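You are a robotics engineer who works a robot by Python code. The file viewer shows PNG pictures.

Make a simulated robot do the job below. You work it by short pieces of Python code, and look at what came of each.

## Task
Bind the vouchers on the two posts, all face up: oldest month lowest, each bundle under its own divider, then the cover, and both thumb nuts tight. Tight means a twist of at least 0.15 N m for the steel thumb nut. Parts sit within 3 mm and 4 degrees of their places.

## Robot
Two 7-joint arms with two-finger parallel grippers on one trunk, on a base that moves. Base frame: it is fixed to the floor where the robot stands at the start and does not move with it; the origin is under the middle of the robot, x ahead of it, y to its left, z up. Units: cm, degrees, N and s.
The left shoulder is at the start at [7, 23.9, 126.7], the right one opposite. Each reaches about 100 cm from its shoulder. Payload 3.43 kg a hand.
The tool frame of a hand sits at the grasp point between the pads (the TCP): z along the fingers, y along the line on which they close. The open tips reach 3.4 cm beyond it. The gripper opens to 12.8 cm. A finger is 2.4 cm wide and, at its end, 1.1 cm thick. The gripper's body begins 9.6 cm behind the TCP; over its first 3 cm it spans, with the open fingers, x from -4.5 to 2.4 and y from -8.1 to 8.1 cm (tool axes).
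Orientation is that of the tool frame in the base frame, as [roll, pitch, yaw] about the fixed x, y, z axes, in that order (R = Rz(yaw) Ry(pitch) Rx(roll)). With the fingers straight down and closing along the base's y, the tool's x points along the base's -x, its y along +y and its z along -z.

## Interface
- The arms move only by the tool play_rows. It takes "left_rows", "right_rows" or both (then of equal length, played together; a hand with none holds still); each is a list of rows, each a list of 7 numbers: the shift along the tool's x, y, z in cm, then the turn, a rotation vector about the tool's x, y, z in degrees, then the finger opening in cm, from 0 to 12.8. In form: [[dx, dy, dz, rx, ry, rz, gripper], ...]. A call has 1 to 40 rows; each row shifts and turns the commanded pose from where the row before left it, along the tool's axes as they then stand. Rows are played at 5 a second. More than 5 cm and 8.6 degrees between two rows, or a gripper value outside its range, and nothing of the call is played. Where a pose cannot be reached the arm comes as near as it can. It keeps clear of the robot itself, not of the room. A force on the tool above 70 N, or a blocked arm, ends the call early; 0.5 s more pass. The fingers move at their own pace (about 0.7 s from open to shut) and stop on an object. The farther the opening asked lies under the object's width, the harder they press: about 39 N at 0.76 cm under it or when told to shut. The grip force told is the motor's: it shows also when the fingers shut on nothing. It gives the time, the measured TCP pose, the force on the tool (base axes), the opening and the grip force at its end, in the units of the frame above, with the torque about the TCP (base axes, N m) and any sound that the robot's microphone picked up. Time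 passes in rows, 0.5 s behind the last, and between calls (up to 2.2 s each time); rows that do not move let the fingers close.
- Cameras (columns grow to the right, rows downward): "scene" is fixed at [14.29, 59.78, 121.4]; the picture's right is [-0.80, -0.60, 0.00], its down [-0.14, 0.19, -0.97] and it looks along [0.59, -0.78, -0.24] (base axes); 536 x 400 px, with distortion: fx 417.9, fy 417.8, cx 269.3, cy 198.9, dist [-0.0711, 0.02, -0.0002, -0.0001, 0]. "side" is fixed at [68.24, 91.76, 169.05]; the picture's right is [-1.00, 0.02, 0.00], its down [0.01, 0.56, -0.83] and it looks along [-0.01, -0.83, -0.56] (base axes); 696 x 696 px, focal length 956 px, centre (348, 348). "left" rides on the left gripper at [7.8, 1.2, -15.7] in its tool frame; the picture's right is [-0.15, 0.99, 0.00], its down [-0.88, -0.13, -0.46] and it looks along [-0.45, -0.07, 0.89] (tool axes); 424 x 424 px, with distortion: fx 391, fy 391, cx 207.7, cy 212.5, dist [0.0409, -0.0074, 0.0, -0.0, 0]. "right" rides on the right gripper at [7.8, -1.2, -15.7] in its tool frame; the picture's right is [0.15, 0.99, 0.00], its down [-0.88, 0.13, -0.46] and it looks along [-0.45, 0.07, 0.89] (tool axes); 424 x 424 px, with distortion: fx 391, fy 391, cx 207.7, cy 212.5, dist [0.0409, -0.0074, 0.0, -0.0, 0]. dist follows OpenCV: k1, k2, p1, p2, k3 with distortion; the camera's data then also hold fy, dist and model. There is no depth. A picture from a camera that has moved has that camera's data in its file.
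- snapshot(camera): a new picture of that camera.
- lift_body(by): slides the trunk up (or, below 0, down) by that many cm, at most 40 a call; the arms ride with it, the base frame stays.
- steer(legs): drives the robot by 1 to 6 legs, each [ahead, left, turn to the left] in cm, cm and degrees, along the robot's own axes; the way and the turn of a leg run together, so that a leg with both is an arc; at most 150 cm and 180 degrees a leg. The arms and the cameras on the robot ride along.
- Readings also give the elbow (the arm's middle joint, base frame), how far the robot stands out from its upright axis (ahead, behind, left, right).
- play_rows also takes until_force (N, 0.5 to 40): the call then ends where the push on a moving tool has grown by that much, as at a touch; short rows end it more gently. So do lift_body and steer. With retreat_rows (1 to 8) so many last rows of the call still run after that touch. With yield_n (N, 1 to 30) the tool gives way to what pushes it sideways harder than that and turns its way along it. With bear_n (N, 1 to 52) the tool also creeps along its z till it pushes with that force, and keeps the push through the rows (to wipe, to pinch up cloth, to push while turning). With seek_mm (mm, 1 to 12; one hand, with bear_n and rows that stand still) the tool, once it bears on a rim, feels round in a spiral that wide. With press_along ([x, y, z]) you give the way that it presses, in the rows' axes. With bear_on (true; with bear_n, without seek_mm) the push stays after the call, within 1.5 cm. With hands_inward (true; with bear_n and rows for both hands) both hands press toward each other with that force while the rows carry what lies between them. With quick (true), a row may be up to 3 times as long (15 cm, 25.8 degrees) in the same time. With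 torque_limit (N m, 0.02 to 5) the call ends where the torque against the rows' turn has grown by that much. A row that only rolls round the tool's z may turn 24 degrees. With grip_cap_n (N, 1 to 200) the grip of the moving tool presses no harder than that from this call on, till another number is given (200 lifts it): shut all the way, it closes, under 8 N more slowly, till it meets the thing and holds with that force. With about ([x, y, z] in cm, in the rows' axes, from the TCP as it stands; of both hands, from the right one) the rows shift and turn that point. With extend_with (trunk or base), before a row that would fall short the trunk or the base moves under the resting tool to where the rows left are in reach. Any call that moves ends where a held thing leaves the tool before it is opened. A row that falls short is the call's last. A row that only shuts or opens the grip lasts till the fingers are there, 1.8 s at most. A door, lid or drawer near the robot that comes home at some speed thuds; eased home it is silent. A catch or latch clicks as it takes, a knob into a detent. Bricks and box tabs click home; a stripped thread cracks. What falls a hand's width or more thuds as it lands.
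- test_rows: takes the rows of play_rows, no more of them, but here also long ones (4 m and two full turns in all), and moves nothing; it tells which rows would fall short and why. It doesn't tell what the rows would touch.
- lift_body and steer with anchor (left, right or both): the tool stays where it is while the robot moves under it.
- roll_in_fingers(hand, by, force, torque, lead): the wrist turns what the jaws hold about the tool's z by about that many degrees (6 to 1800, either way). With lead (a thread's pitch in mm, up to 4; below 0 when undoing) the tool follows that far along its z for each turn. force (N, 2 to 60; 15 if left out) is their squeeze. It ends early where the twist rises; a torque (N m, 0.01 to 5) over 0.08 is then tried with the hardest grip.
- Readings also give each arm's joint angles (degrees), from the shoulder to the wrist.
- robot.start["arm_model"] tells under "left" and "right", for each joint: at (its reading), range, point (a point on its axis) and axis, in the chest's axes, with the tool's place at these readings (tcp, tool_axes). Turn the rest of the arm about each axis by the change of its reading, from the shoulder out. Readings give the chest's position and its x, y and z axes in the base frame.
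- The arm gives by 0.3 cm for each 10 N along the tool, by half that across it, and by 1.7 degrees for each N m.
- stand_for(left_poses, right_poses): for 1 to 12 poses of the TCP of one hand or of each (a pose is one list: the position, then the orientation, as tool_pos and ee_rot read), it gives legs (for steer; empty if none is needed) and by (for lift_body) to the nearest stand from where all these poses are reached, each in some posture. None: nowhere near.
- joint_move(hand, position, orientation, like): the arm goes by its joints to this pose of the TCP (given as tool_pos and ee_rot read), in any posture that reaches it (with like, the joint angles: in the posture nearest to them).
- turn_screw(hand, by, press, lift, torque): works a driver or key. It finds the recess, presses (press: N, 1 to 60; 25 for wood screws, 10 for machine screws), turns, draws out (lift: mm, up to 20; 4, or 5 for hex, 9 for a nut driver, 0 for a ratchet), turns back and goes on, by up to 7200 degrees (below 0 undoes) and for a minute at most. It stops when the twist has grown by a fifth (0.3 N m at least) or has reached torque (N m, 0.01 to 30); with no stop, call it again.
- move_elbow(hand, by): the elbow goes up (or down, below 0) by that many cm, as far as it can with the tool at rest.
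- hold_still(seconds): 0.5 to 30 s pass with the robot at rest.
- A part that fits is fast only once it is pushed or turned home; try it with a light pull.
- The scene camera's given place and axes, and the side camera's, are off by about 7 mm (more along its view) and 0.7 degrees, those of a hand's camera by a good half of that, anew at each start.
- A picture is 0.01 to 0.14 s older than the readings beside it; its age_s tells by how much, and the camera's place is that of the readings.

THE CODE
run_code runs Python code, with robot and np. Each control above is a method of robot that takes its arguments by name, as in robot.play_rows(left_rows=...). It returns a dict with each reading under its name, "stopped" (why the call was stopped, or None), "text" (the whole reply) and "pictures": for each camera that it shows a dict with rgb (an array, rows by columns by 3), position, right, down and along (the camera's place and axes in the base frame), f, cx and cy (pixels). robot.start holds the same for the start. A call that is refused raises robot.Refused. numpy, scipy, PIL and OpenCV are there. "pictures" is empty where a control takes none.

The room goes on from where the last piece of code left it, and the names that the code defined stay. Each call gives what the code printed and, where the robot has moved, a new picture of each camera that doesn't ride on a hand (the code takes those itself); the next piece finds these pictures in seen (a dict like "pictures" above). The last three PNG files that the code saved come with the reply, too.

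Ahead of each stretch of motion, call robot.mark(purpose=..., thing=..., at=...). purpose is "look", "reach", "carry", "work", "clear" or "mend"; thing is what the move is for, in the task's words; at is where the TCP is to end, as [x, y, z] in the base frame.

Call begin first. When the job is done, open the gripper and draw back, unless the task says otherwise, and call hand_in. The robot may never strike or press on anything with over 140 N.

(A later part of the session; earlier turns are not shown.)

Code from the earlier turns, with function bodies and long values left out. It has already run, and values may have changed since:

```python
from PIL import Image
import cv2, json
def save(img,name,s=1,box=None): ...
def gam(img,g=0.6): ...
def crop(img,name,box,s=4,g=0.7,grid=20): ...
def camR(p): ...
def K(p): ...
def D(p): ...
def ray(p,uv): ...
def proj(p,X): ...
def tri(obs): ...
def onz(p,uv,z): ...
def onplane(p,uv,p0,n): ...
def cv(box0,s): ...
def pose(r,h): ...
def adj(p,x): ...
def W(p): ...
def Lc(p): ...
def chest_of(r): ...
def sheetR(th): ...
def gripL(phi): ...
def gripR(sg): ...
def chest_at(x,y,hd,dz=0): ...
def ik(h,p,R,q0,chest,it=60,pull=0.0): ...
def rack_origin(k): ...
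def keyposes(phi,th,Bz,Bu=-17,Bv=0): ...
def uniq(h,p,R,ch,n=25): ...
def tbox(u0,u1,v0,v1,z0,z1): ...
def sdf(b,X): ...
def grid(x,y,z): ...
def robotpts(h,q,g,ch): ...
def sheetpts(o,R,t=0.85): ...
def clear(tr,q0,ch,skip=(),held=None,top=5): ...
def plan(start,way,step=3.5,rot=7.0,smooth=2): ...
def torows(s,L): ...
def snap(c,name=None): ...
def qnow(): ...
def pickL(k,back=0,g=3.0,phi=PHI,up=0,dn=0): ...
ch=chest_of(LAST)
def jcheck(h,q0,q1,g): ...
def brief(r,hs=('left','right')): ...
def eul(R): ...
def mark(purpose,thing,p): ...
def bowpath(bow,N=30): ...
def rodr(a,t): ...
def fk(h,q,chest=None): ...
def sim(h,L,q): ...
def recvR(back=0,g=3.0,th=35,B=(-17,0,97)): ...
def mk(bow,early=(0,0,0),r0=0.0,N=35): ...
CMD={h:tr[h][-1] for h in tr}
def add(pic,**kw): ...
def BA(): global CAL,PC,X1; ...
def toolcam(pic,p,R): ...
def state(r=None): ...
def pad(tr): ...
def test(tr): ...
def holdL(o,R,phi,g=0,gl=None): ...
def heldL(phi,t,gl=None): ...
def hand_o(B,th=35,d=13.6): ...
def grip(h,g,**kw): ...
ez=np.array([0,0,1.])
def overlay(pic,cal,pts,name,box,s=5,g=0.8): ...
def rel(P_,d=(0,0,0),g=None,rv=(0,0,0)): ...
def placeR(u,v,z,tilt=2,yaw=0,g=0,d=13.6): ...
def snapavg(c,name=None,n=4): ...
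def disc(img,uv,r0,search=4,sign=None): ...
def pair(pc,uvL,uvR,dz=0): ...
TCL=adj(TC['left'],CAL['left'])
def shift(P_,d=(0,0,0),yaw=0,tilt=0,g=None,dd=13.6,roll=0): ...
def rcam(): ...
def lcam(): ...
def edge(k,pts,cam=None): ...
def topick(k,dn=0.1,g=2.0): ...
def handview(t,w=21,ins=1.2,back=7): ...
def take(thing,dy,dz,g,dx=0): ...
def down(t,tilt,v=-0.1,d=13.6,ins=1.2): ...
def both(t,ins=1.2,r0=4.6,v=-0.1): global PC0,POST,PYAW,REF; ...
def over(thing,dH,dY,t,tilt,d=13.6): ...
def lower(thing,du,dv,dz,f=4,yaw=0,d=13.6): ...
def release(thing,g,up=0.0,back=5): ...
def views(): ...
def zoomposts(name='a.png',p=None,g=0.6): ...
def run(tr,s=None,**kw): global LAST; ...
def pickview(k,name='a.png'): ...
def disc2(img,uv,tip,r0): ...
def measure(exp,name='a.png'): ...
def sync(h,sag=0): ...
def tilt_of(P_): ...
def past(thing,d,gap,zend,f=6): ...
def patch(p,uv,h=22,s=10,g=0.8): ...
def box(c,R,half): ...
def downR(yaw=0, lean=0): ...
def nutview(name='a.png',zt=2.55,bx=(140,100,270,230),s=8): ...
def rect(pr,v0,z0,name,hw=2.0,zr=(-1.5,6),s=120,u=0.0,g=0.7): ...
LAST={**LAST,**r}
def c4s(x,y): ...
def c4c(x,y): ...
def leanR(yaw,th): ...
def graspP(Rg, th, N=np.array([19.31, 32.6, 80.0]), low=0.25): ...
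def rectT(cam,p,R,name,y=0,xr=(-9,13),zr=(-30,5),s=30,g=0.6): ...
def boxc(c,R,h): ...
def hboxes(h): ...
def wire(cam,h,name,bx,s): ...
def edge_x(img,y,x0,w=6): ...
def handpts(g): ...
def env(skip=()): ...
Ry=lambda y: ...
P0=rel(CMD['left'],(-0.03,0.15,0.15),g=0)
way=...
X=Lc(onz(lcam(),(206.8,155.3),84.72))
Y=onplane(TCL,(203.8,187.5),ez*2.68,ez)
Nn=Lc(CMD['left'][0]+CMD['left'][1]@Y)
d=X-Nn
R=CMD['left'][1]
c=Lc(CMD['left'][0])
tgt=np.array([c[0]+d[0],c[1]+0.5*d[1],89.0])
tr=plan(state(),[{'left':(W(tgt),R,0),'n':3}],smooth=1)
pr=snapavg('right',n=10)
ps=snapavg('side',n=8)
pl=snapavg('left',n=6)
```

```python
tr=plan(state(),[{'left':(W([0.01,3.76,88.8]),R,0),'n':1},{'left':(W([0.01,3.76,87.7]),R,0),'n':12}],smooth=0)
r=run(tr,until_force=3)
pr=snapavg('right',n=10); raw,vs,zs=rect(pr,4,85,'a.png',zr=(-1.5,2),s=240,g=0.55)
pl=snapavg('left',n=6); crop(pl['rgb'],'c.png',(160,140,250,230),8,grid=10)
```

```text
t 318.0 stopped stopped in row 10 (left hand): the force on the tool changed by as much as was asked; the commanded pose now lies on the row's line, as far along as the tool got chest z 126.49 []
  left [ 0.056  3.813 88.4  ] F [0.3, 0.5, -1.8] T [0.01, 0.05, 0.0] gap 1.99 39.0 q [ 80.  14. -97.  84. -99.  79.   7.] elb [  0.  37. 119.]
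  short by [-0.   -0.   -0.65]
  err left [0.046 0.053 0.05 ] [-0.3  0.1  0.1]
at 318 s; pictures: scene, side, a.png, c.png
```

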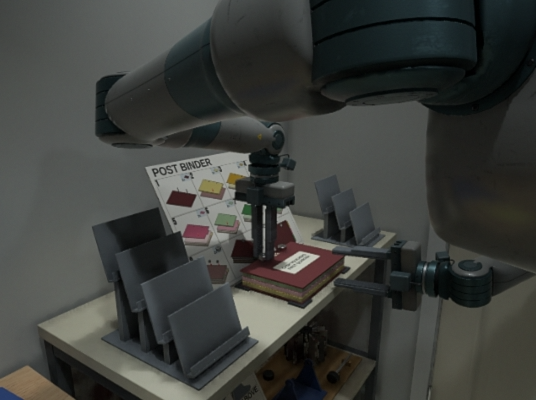

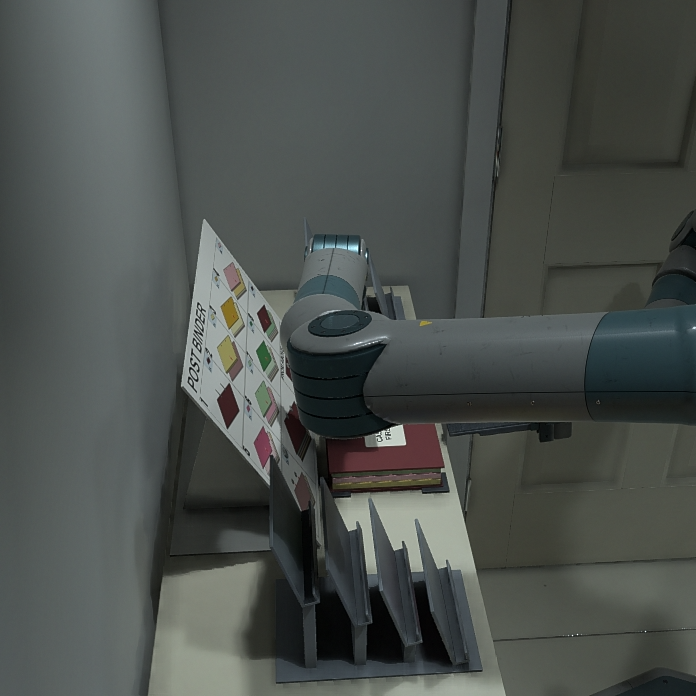

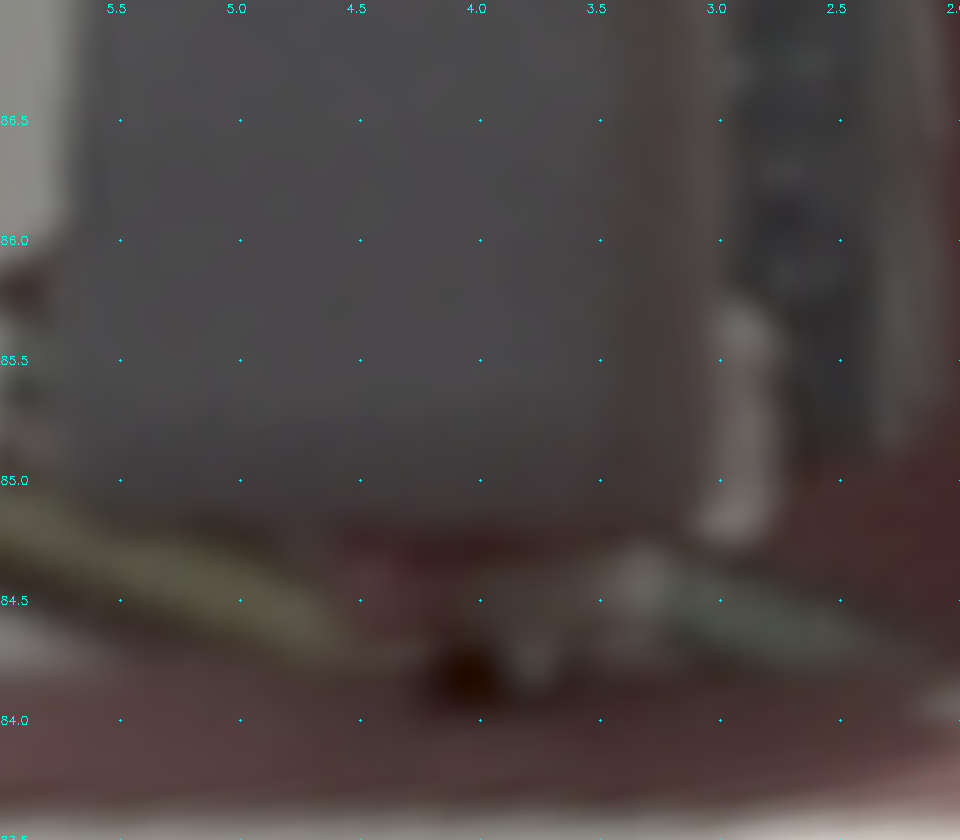

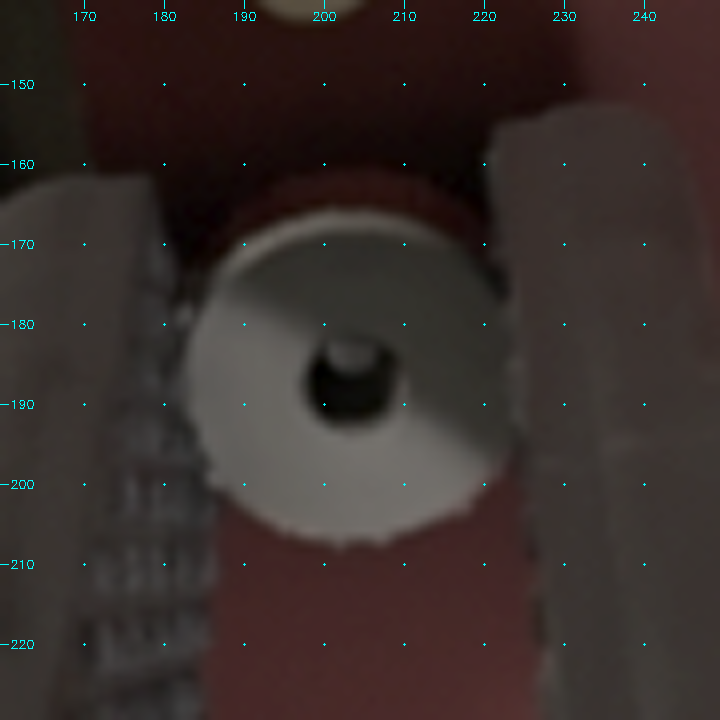

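```python
mark('work','second thumb nut',W([0.05,3.85,87.95]))
r=robot.roll_in_fingers(hand='left',by=1800,lead=0.8,torque=0.25)
LAST={**LAST,**r}; print(r['text']); brief(r,('left',))
pr=snapavg('right',n=10); raw,vs,zs=rect(pr,0.5,85,'a.png',zr=(-1.5,2),hw=6.5,s=100)
pl=snapavg('left',n=6); crop(pl['rgb'],'c.png',(140,120,270,250),7,grid=10)
```

```text
time_s: 375.4
left_tool_pos: [69.2, -12.31, 88.61]
left_ee_rot: [-179.4, -0.3, 113.2]
left_ft_force: [-0.2, -0.3, -0.6]
left_mean force: [-0.48, -0.23, -0.16]
left_torque: [0.01, 0.0, 0.02]
left_finger_gap: 3.25
left_gripper_force: 0.0
left_joint angles: [81.0, 13.5, -98.6, 83.3, -97.1, 78.4, -154.1]
left_elbow: [67.71, 20.78, 119.59]
right_tool_pos: [50.3, -17.23, 85.63]
right_ee_rot: [-95.9, 0.0, -86.6]
right_ft_force: [0.2, 0.5, 0.9]
right_mean force: [-0.18, -0.07, -0.01]
right_torque: [0.01, 0.01, 0.01]
right_finger_gap: 6.06
right_gripper_force: 0.0
right_joint angles: [20.4, 46.8, -83.9, 124.1, -64.5, -55.4, 8.0]
right_elbow: [8.86, -45.84, 97.06]
trunk travel left (down, up): [-74.6, 19.4]
robot x, y, heading: [11.38, 10.21, -21.8]
stands out: [69.0, 29.9, 38.0, 60.3]
chest position: [11.33, 9.98, 126.5]
chest axes: [[0.9295, -0.3689, -0.0035], [0.3689, 0.9295, 0.0009], [0.0029, -0.0022, 1.0]]
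fingers rolled: 1420.0
strokes: 9
t 375.4 stopped None chest z 126.5 []
  left [ 0.063  3.932 88.61 ] F [-0.2, -0.3, -0.6] T [0.01, 0.0, 0.02] gap 3.25 0.0 q [  81.   14.  -99.   83.  -97.   78. -154.] elb [  0.  37. 120.]
at 375 s; pictures: scene, side, a.png, c.png
```

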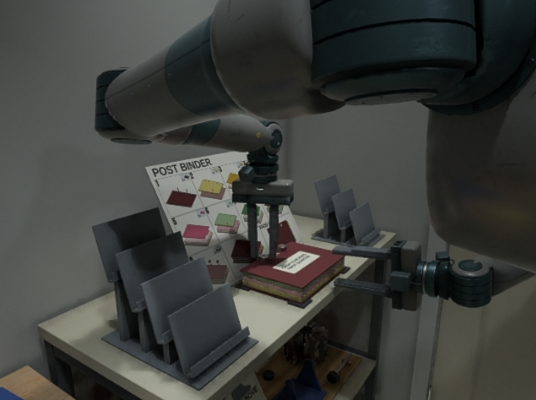

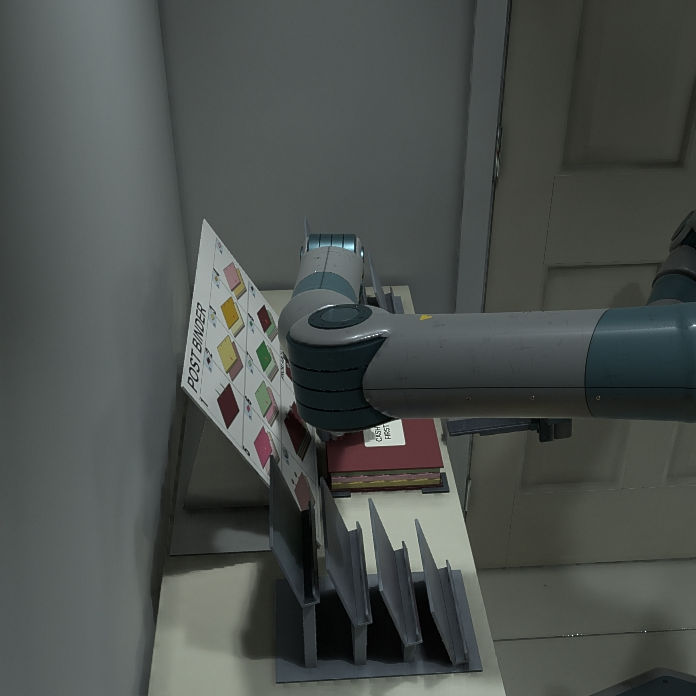

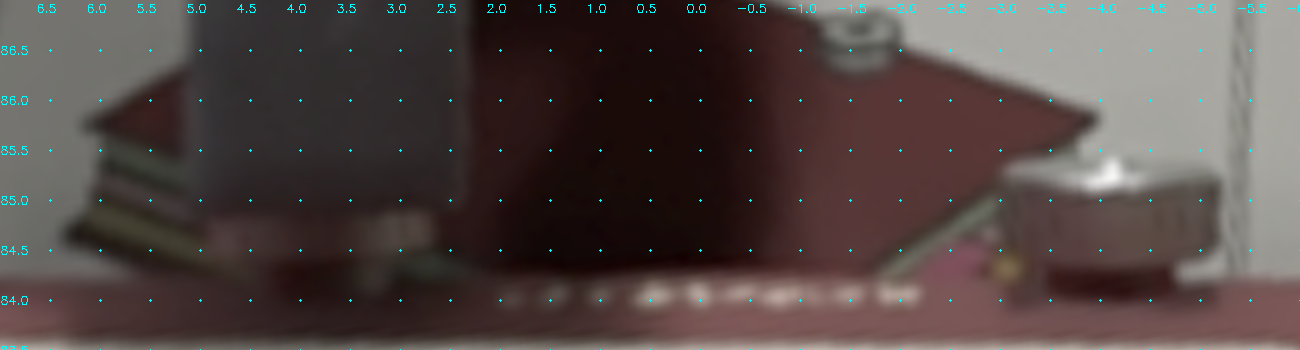

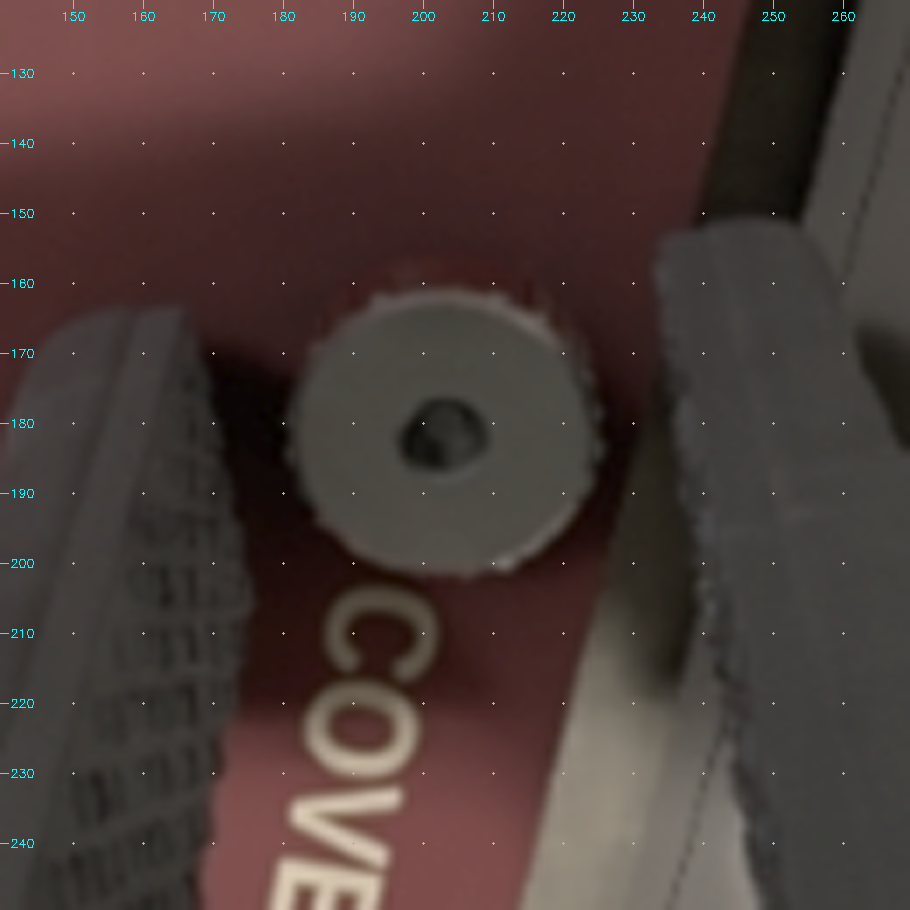

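```python
r=robot.play_rows(left_rows=[[0,0,0.35,0,0,0,3.25],[0,0,0.27,0,0,0,3.25]],until_force=5)
LAST={**LAST,**r}; brief(r,('left',))
pr=snapavg('right',n=10); raw,vs,zs=rect(pr,0.5,85,'b.png',zr=(-1.5,2),hw=6.5,s=100)
if r['stopped'] is None and 87.7<r['left_tool_pos'][2]<88.25:
    r=robot.roll_in_fingers(hand='left',by=720,lead=0.8,torque=0.25)
    LAST={**LAST,**r}; print(r['text']); brief(r,('left',))
    pr=snapavg('right',n=10); raw,vs,zs=rect(pr,0.5,85,'a.png',zr=(-1.5,2),hw=6.5,s=100)
pl=snapavg('left',n=6); crop(pl['rgb'],'c.png',(140,120,270,250),7,grid=10)
```

```text
t 376.3 stopped None chest z 126.5 []
  left [ 0.065  3.792 87.94 ] F [1.0, 0.8, -0.5] T [-0.02, -0.01, -0.01] gap 3.25 0.1 q [  81.   13.  -99.   83.  -97.   78. -154.] elb [  0.  37. 119.]
time_s: 403.6
left_tool_pos: [69.28, -12.53, 87.73]
left_ee_rot: [179.6, 0.1, -122.8]
left_ft_force: [-0.8, -0.2, 0.2]
left_mean force: [-0.17, 0.51, -0.13]
left_torque: [-0.01, 0.02, -0.01]
left_finger_gap: 3.3
left_gripper_force: 0.0
left_joint angles: [76.4, 13.5, -92.4, 82.9, -102.3, 83.2, -30.8]
left_elbow: [67.14, 20.81, 116.27]
right_tool_pos: [50.3, -17.25, 85.62]
right_ee_rot: [-95.9, 0.0, -86.6]
right_ft_force: [0.8, 0.5, 0.5]
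right_mean force: [-0.28, -0.17, 0.09]
right_torque: [-0.01, 0.0, 0.06]
right_finger_gap: 6.06
right_gripper_force: 0.0
right_joint angles: [20.4, 46.8, -83.9, 124.1, -64.5, -55.4, 8.0]
right_elbow: [8.86, -45.84, 97.06]
trunk travel left (down, up): [-74.6, 19.4]
robot x, y, heading: [11.38, 10.21, -21.9]
stands out: [69.5, 29.9, 37.6, 60.3]
chest position: [11.33, 9.97, 126.5]
chest axes: [[0.9294, -0.369, -0.0035], [0.369, 0.9294, 0.001], [0.0029, -0.0022, 1.0]]
fingers rolled: 233.0
strokes: 5
stopped: the twist at the wrist rose to the torque asked for
t 403.6 stopped the twist at the wrist rose to the torque asked for chest z 126.5 []
  left [ 0.131  3.708 87.73 ] F [-0.8, -0.2, 0.2] T [-0.01, 0.02, -0.01] gap 3.3 0.0 q [  76.   14.  -92.   83. -102.   83.  -31.] elb [ -0.  37. 116.]
at 404 s; pictures: scene, side, b.png, a.png, c.png
```

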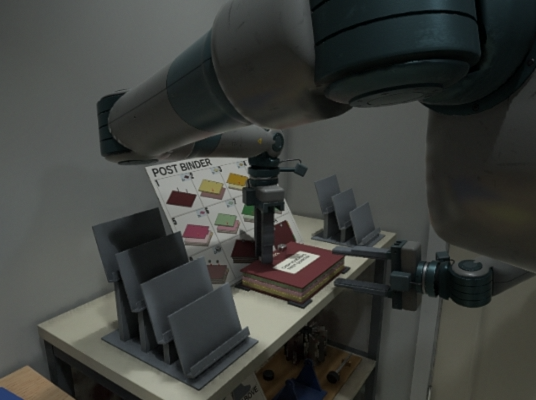

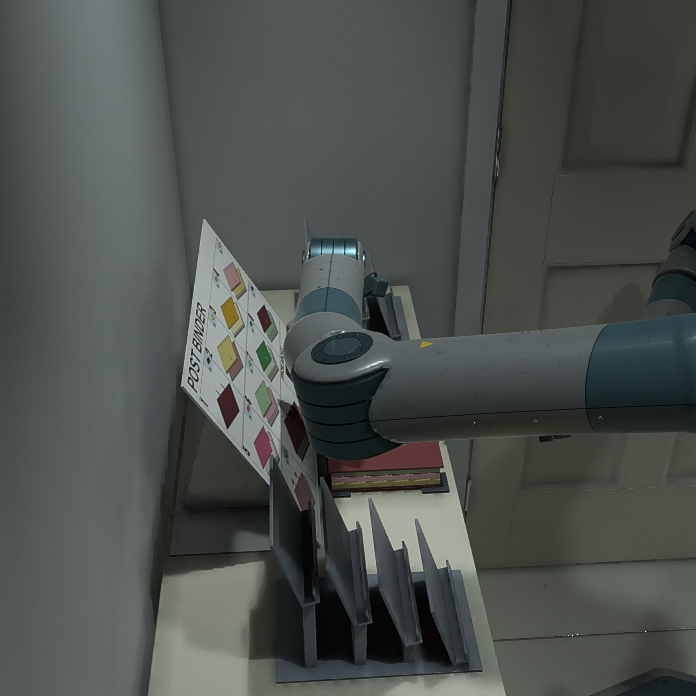

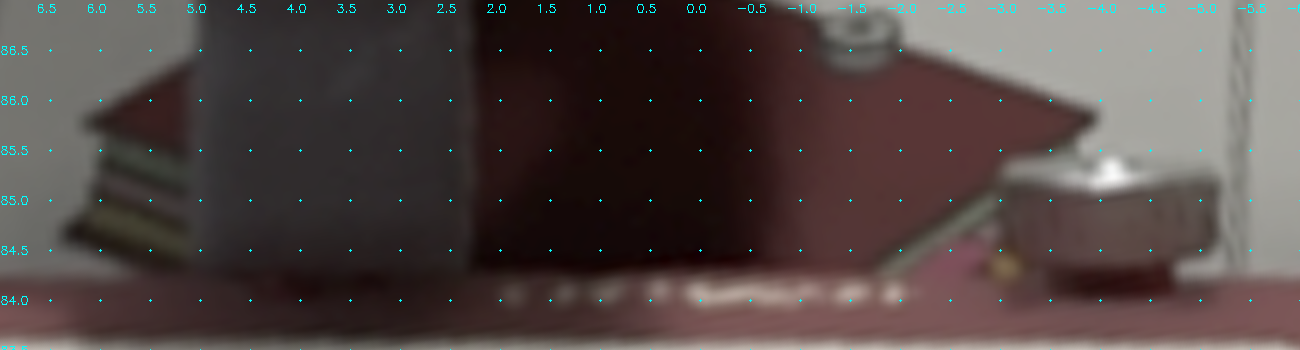

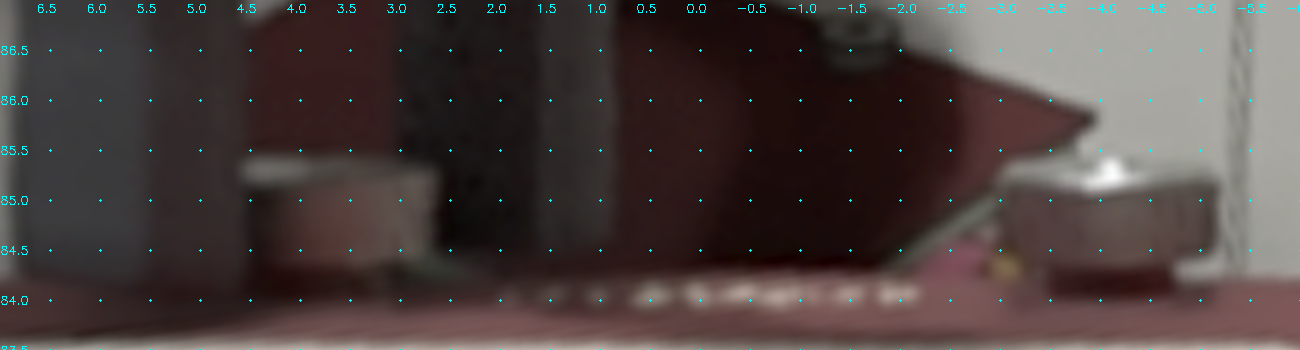

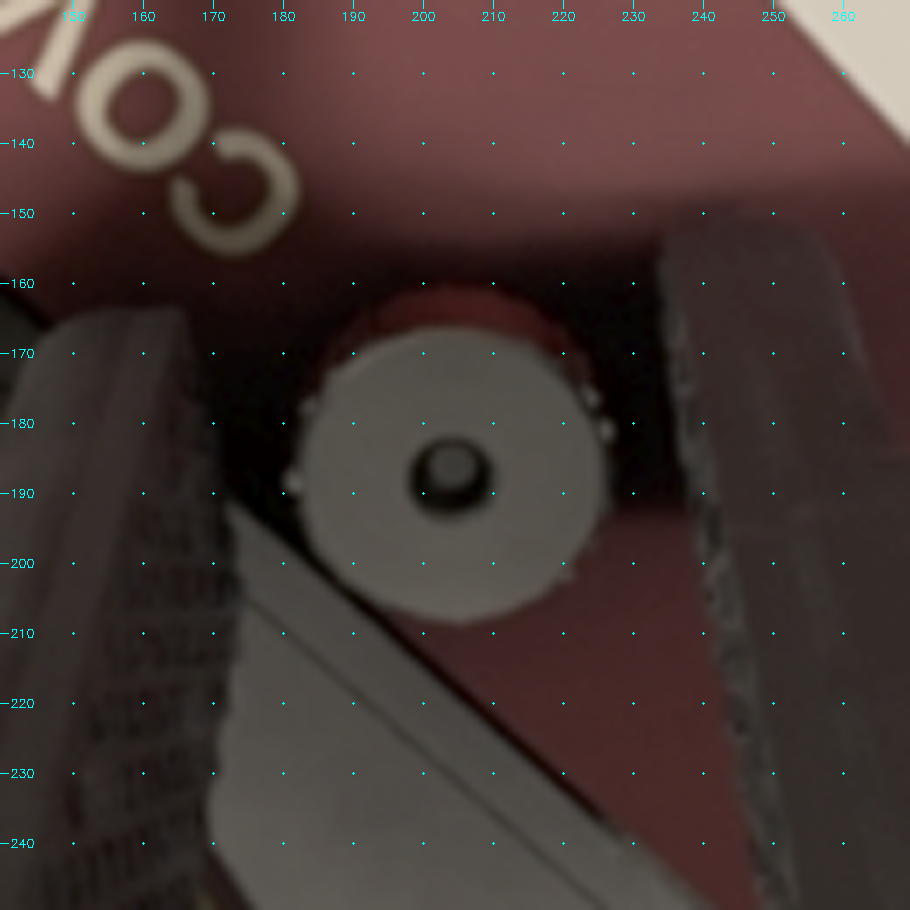

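```python
sync('left'); CMD['left']=(CMD['left'][0],CMD['left'][1],3.3)
c=Lc(CMD['left'][0]); Rl=CMD['left'][1]; pr_,Rr_,gr=CMD['right']; cr=Lc(pr_)
way=[{'left':(W(c+[0,0,4.5]),Rl,4.5),'right':(W(cr+[-2,0,0]),Rr_,gr),'step':2.3},
     {'left':(W([-12,13,103]),Rl,7.0),'right':(W(cr+[-10,0,1]),Rr_,gr),'step':3.2}]
tr=plan(state(),way); ok=test(tr); q=clear(tr,qnow(),ch,top=8)
if ok:
    mark('clear','bound vouchers',W([-12,13,103]))
    r=run(tr)
pl=snapavg('left',n=6); crop(pl['rgb'],'a.png',(0,0,424,424),2)
pr=snapavg('right',n=10); im=np.rot90(pr['rgb'],-1); Image.fromarray(cv2.resize(gam(np.ascontiguousarray(im[130:330,100:424]),0.6),None,fx=4,fy=4,interpolation=cv2.INTER_CUBIC)).save('b.png')
pc=snapavg('scene',n=8); crop(pc['rgb'],'c.png',(220,220,370,320),7)
```

```text
every row is in reach
rows 10 [(('left', 'fing', 'posts'), 0.8, 0), (('left', 'fing', 'stack'), 0.8, 0), (('right', 'fing', 'table'), 1.2, 0), (('left', 'fing', 'sign'), 2.1, 0), (('right', 'fing', 'stack'), 2.3, 0), (('right', 'fing', 'board'), 2.6, 0), (('left', 'fing', 'nut1'), 3.9, 0), (('left', 'fing', 'board'), 4.3, 0)]
left end [ 90.  23. -90. 118. -90.  91.  -6.] min [  77.   13.  -92.   81. -102.   83.  -32.] max [ 90.  23. -89. 118. -90.  91.  -6.] err 0.0
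right end [  8.  54. -83. 131. -76. -57.  11.] min [  8.  47. -83. 124. -76. -57.   8.] max [ 20.  54. -83. 131. -64. -55.  11.] err 0.0
t 406.1 stopped None chest z 126.57 []
  left [-12.232  13.421 103.07 ] F [0.1, -0.4, -0.4] T [0.01, 0.0, 0.0] gap 6.9 0.1 q [ 86.  23. -85. 120. -91.  94.  -5.] elb [  2.  44. 124.]
  right [-29.251  -0.158  86.71 ] F [-0.1, 0.0, -0.6] T [0.03, -0.01, 0.08] gap 6.06 0.0 q [ 11.  55. -87. 131. -77. -60.  11.] elb [-70. -28. 100.]
  err left [-0.232  0.421  0.07 ] [-0.221  0.036  0.1  ]
  err right [-0.046 -0.137  0.03 ] [ 0.   -0.    0.21]
at 406 s; pictures: scene, side, a.png, b.png, c.png
```

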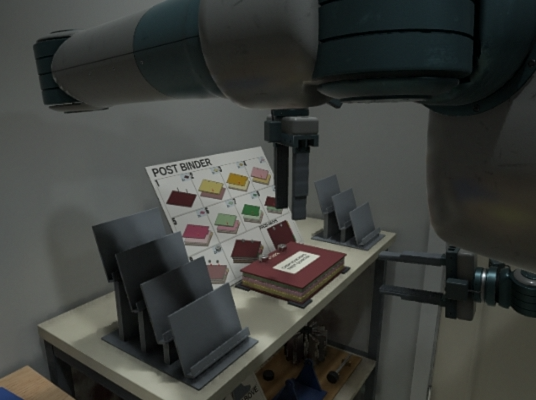

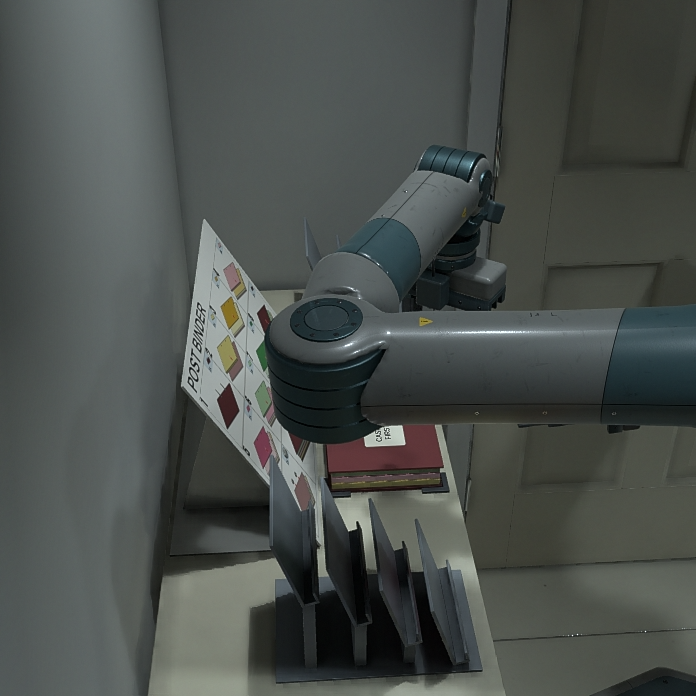

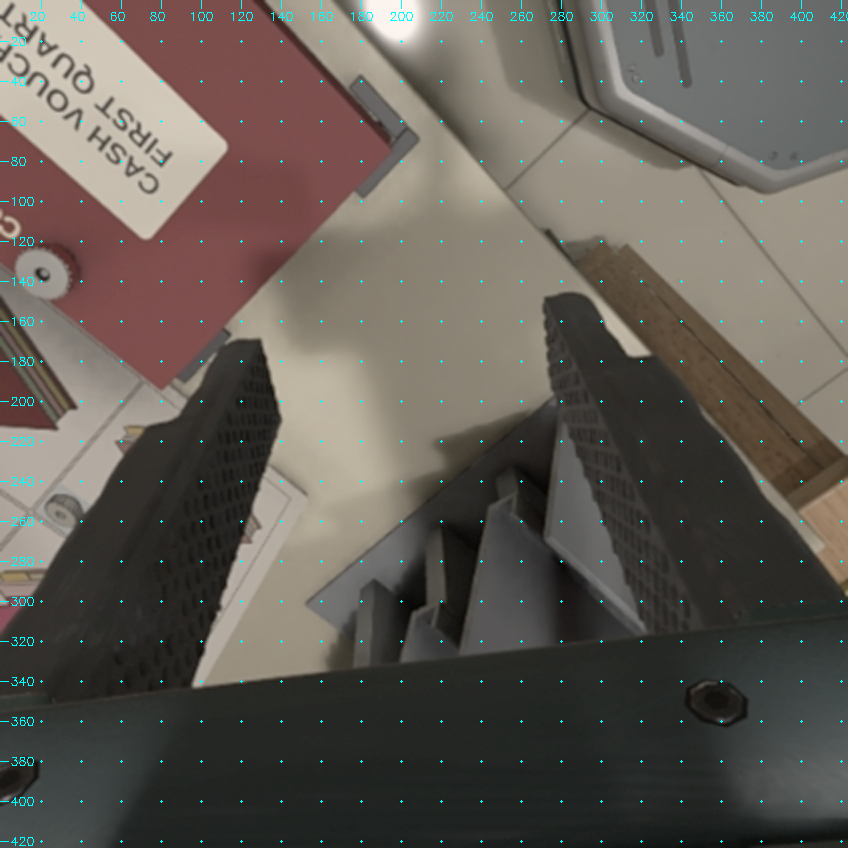

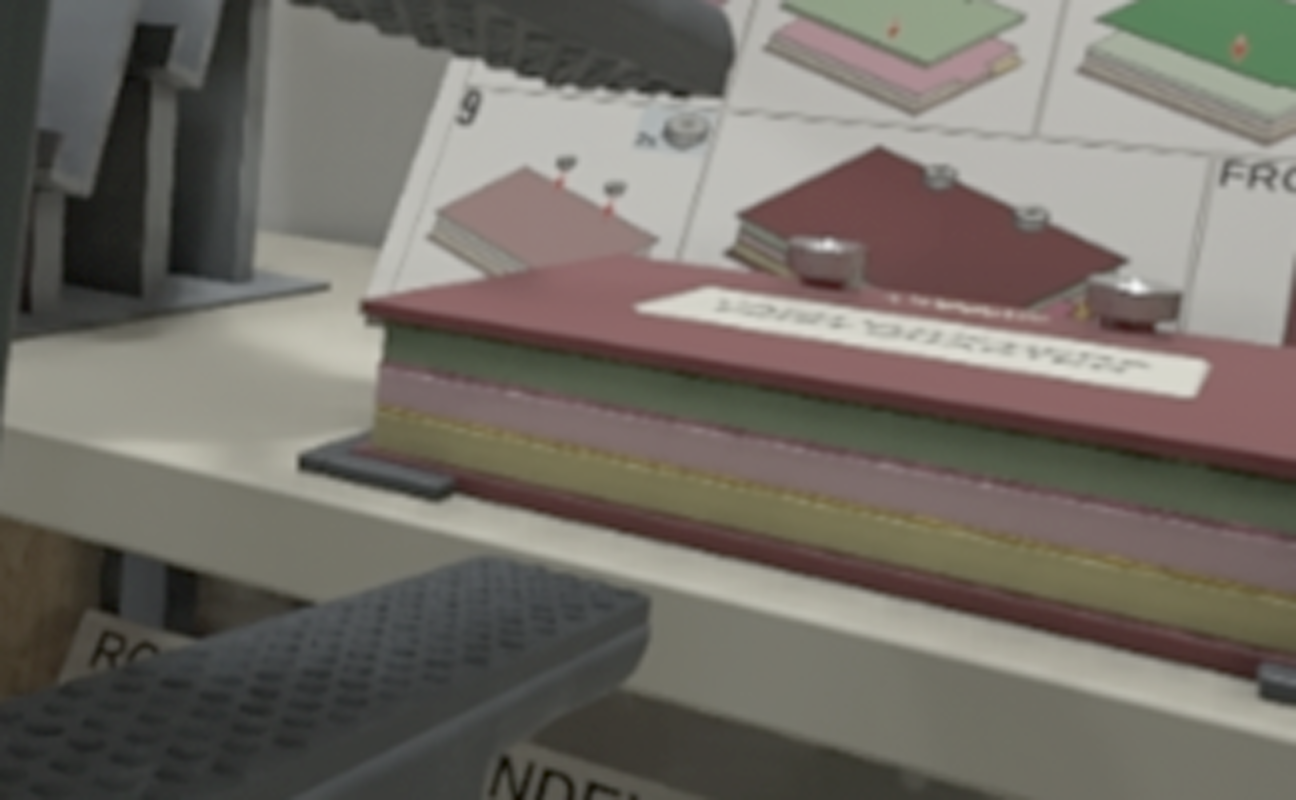

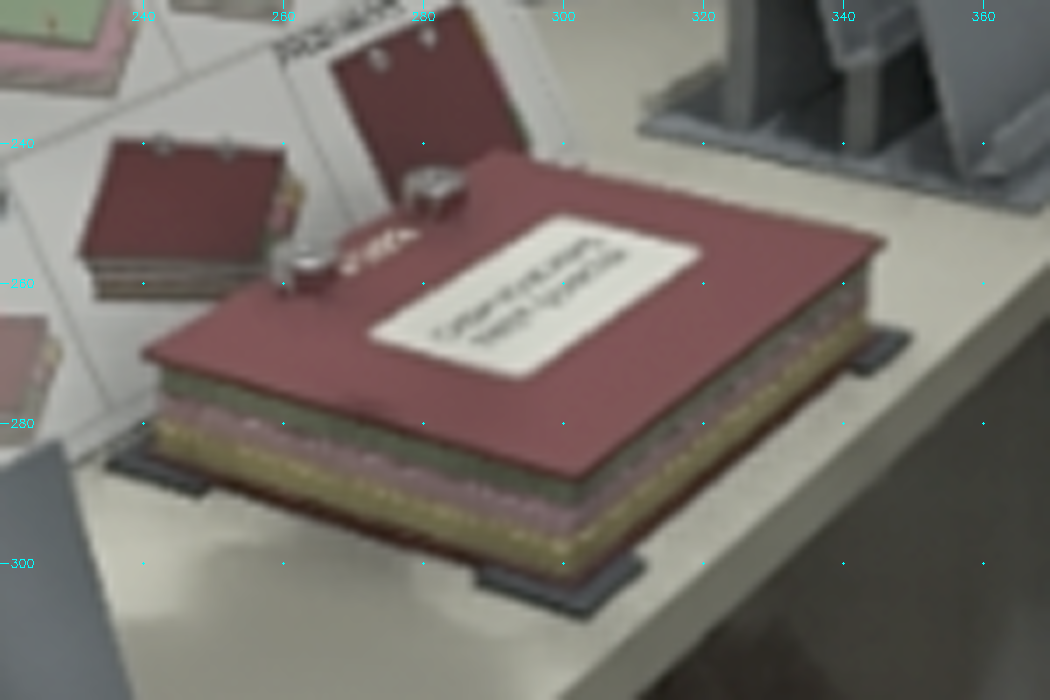

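Request:
hand_in()

```text
Handed in.
```

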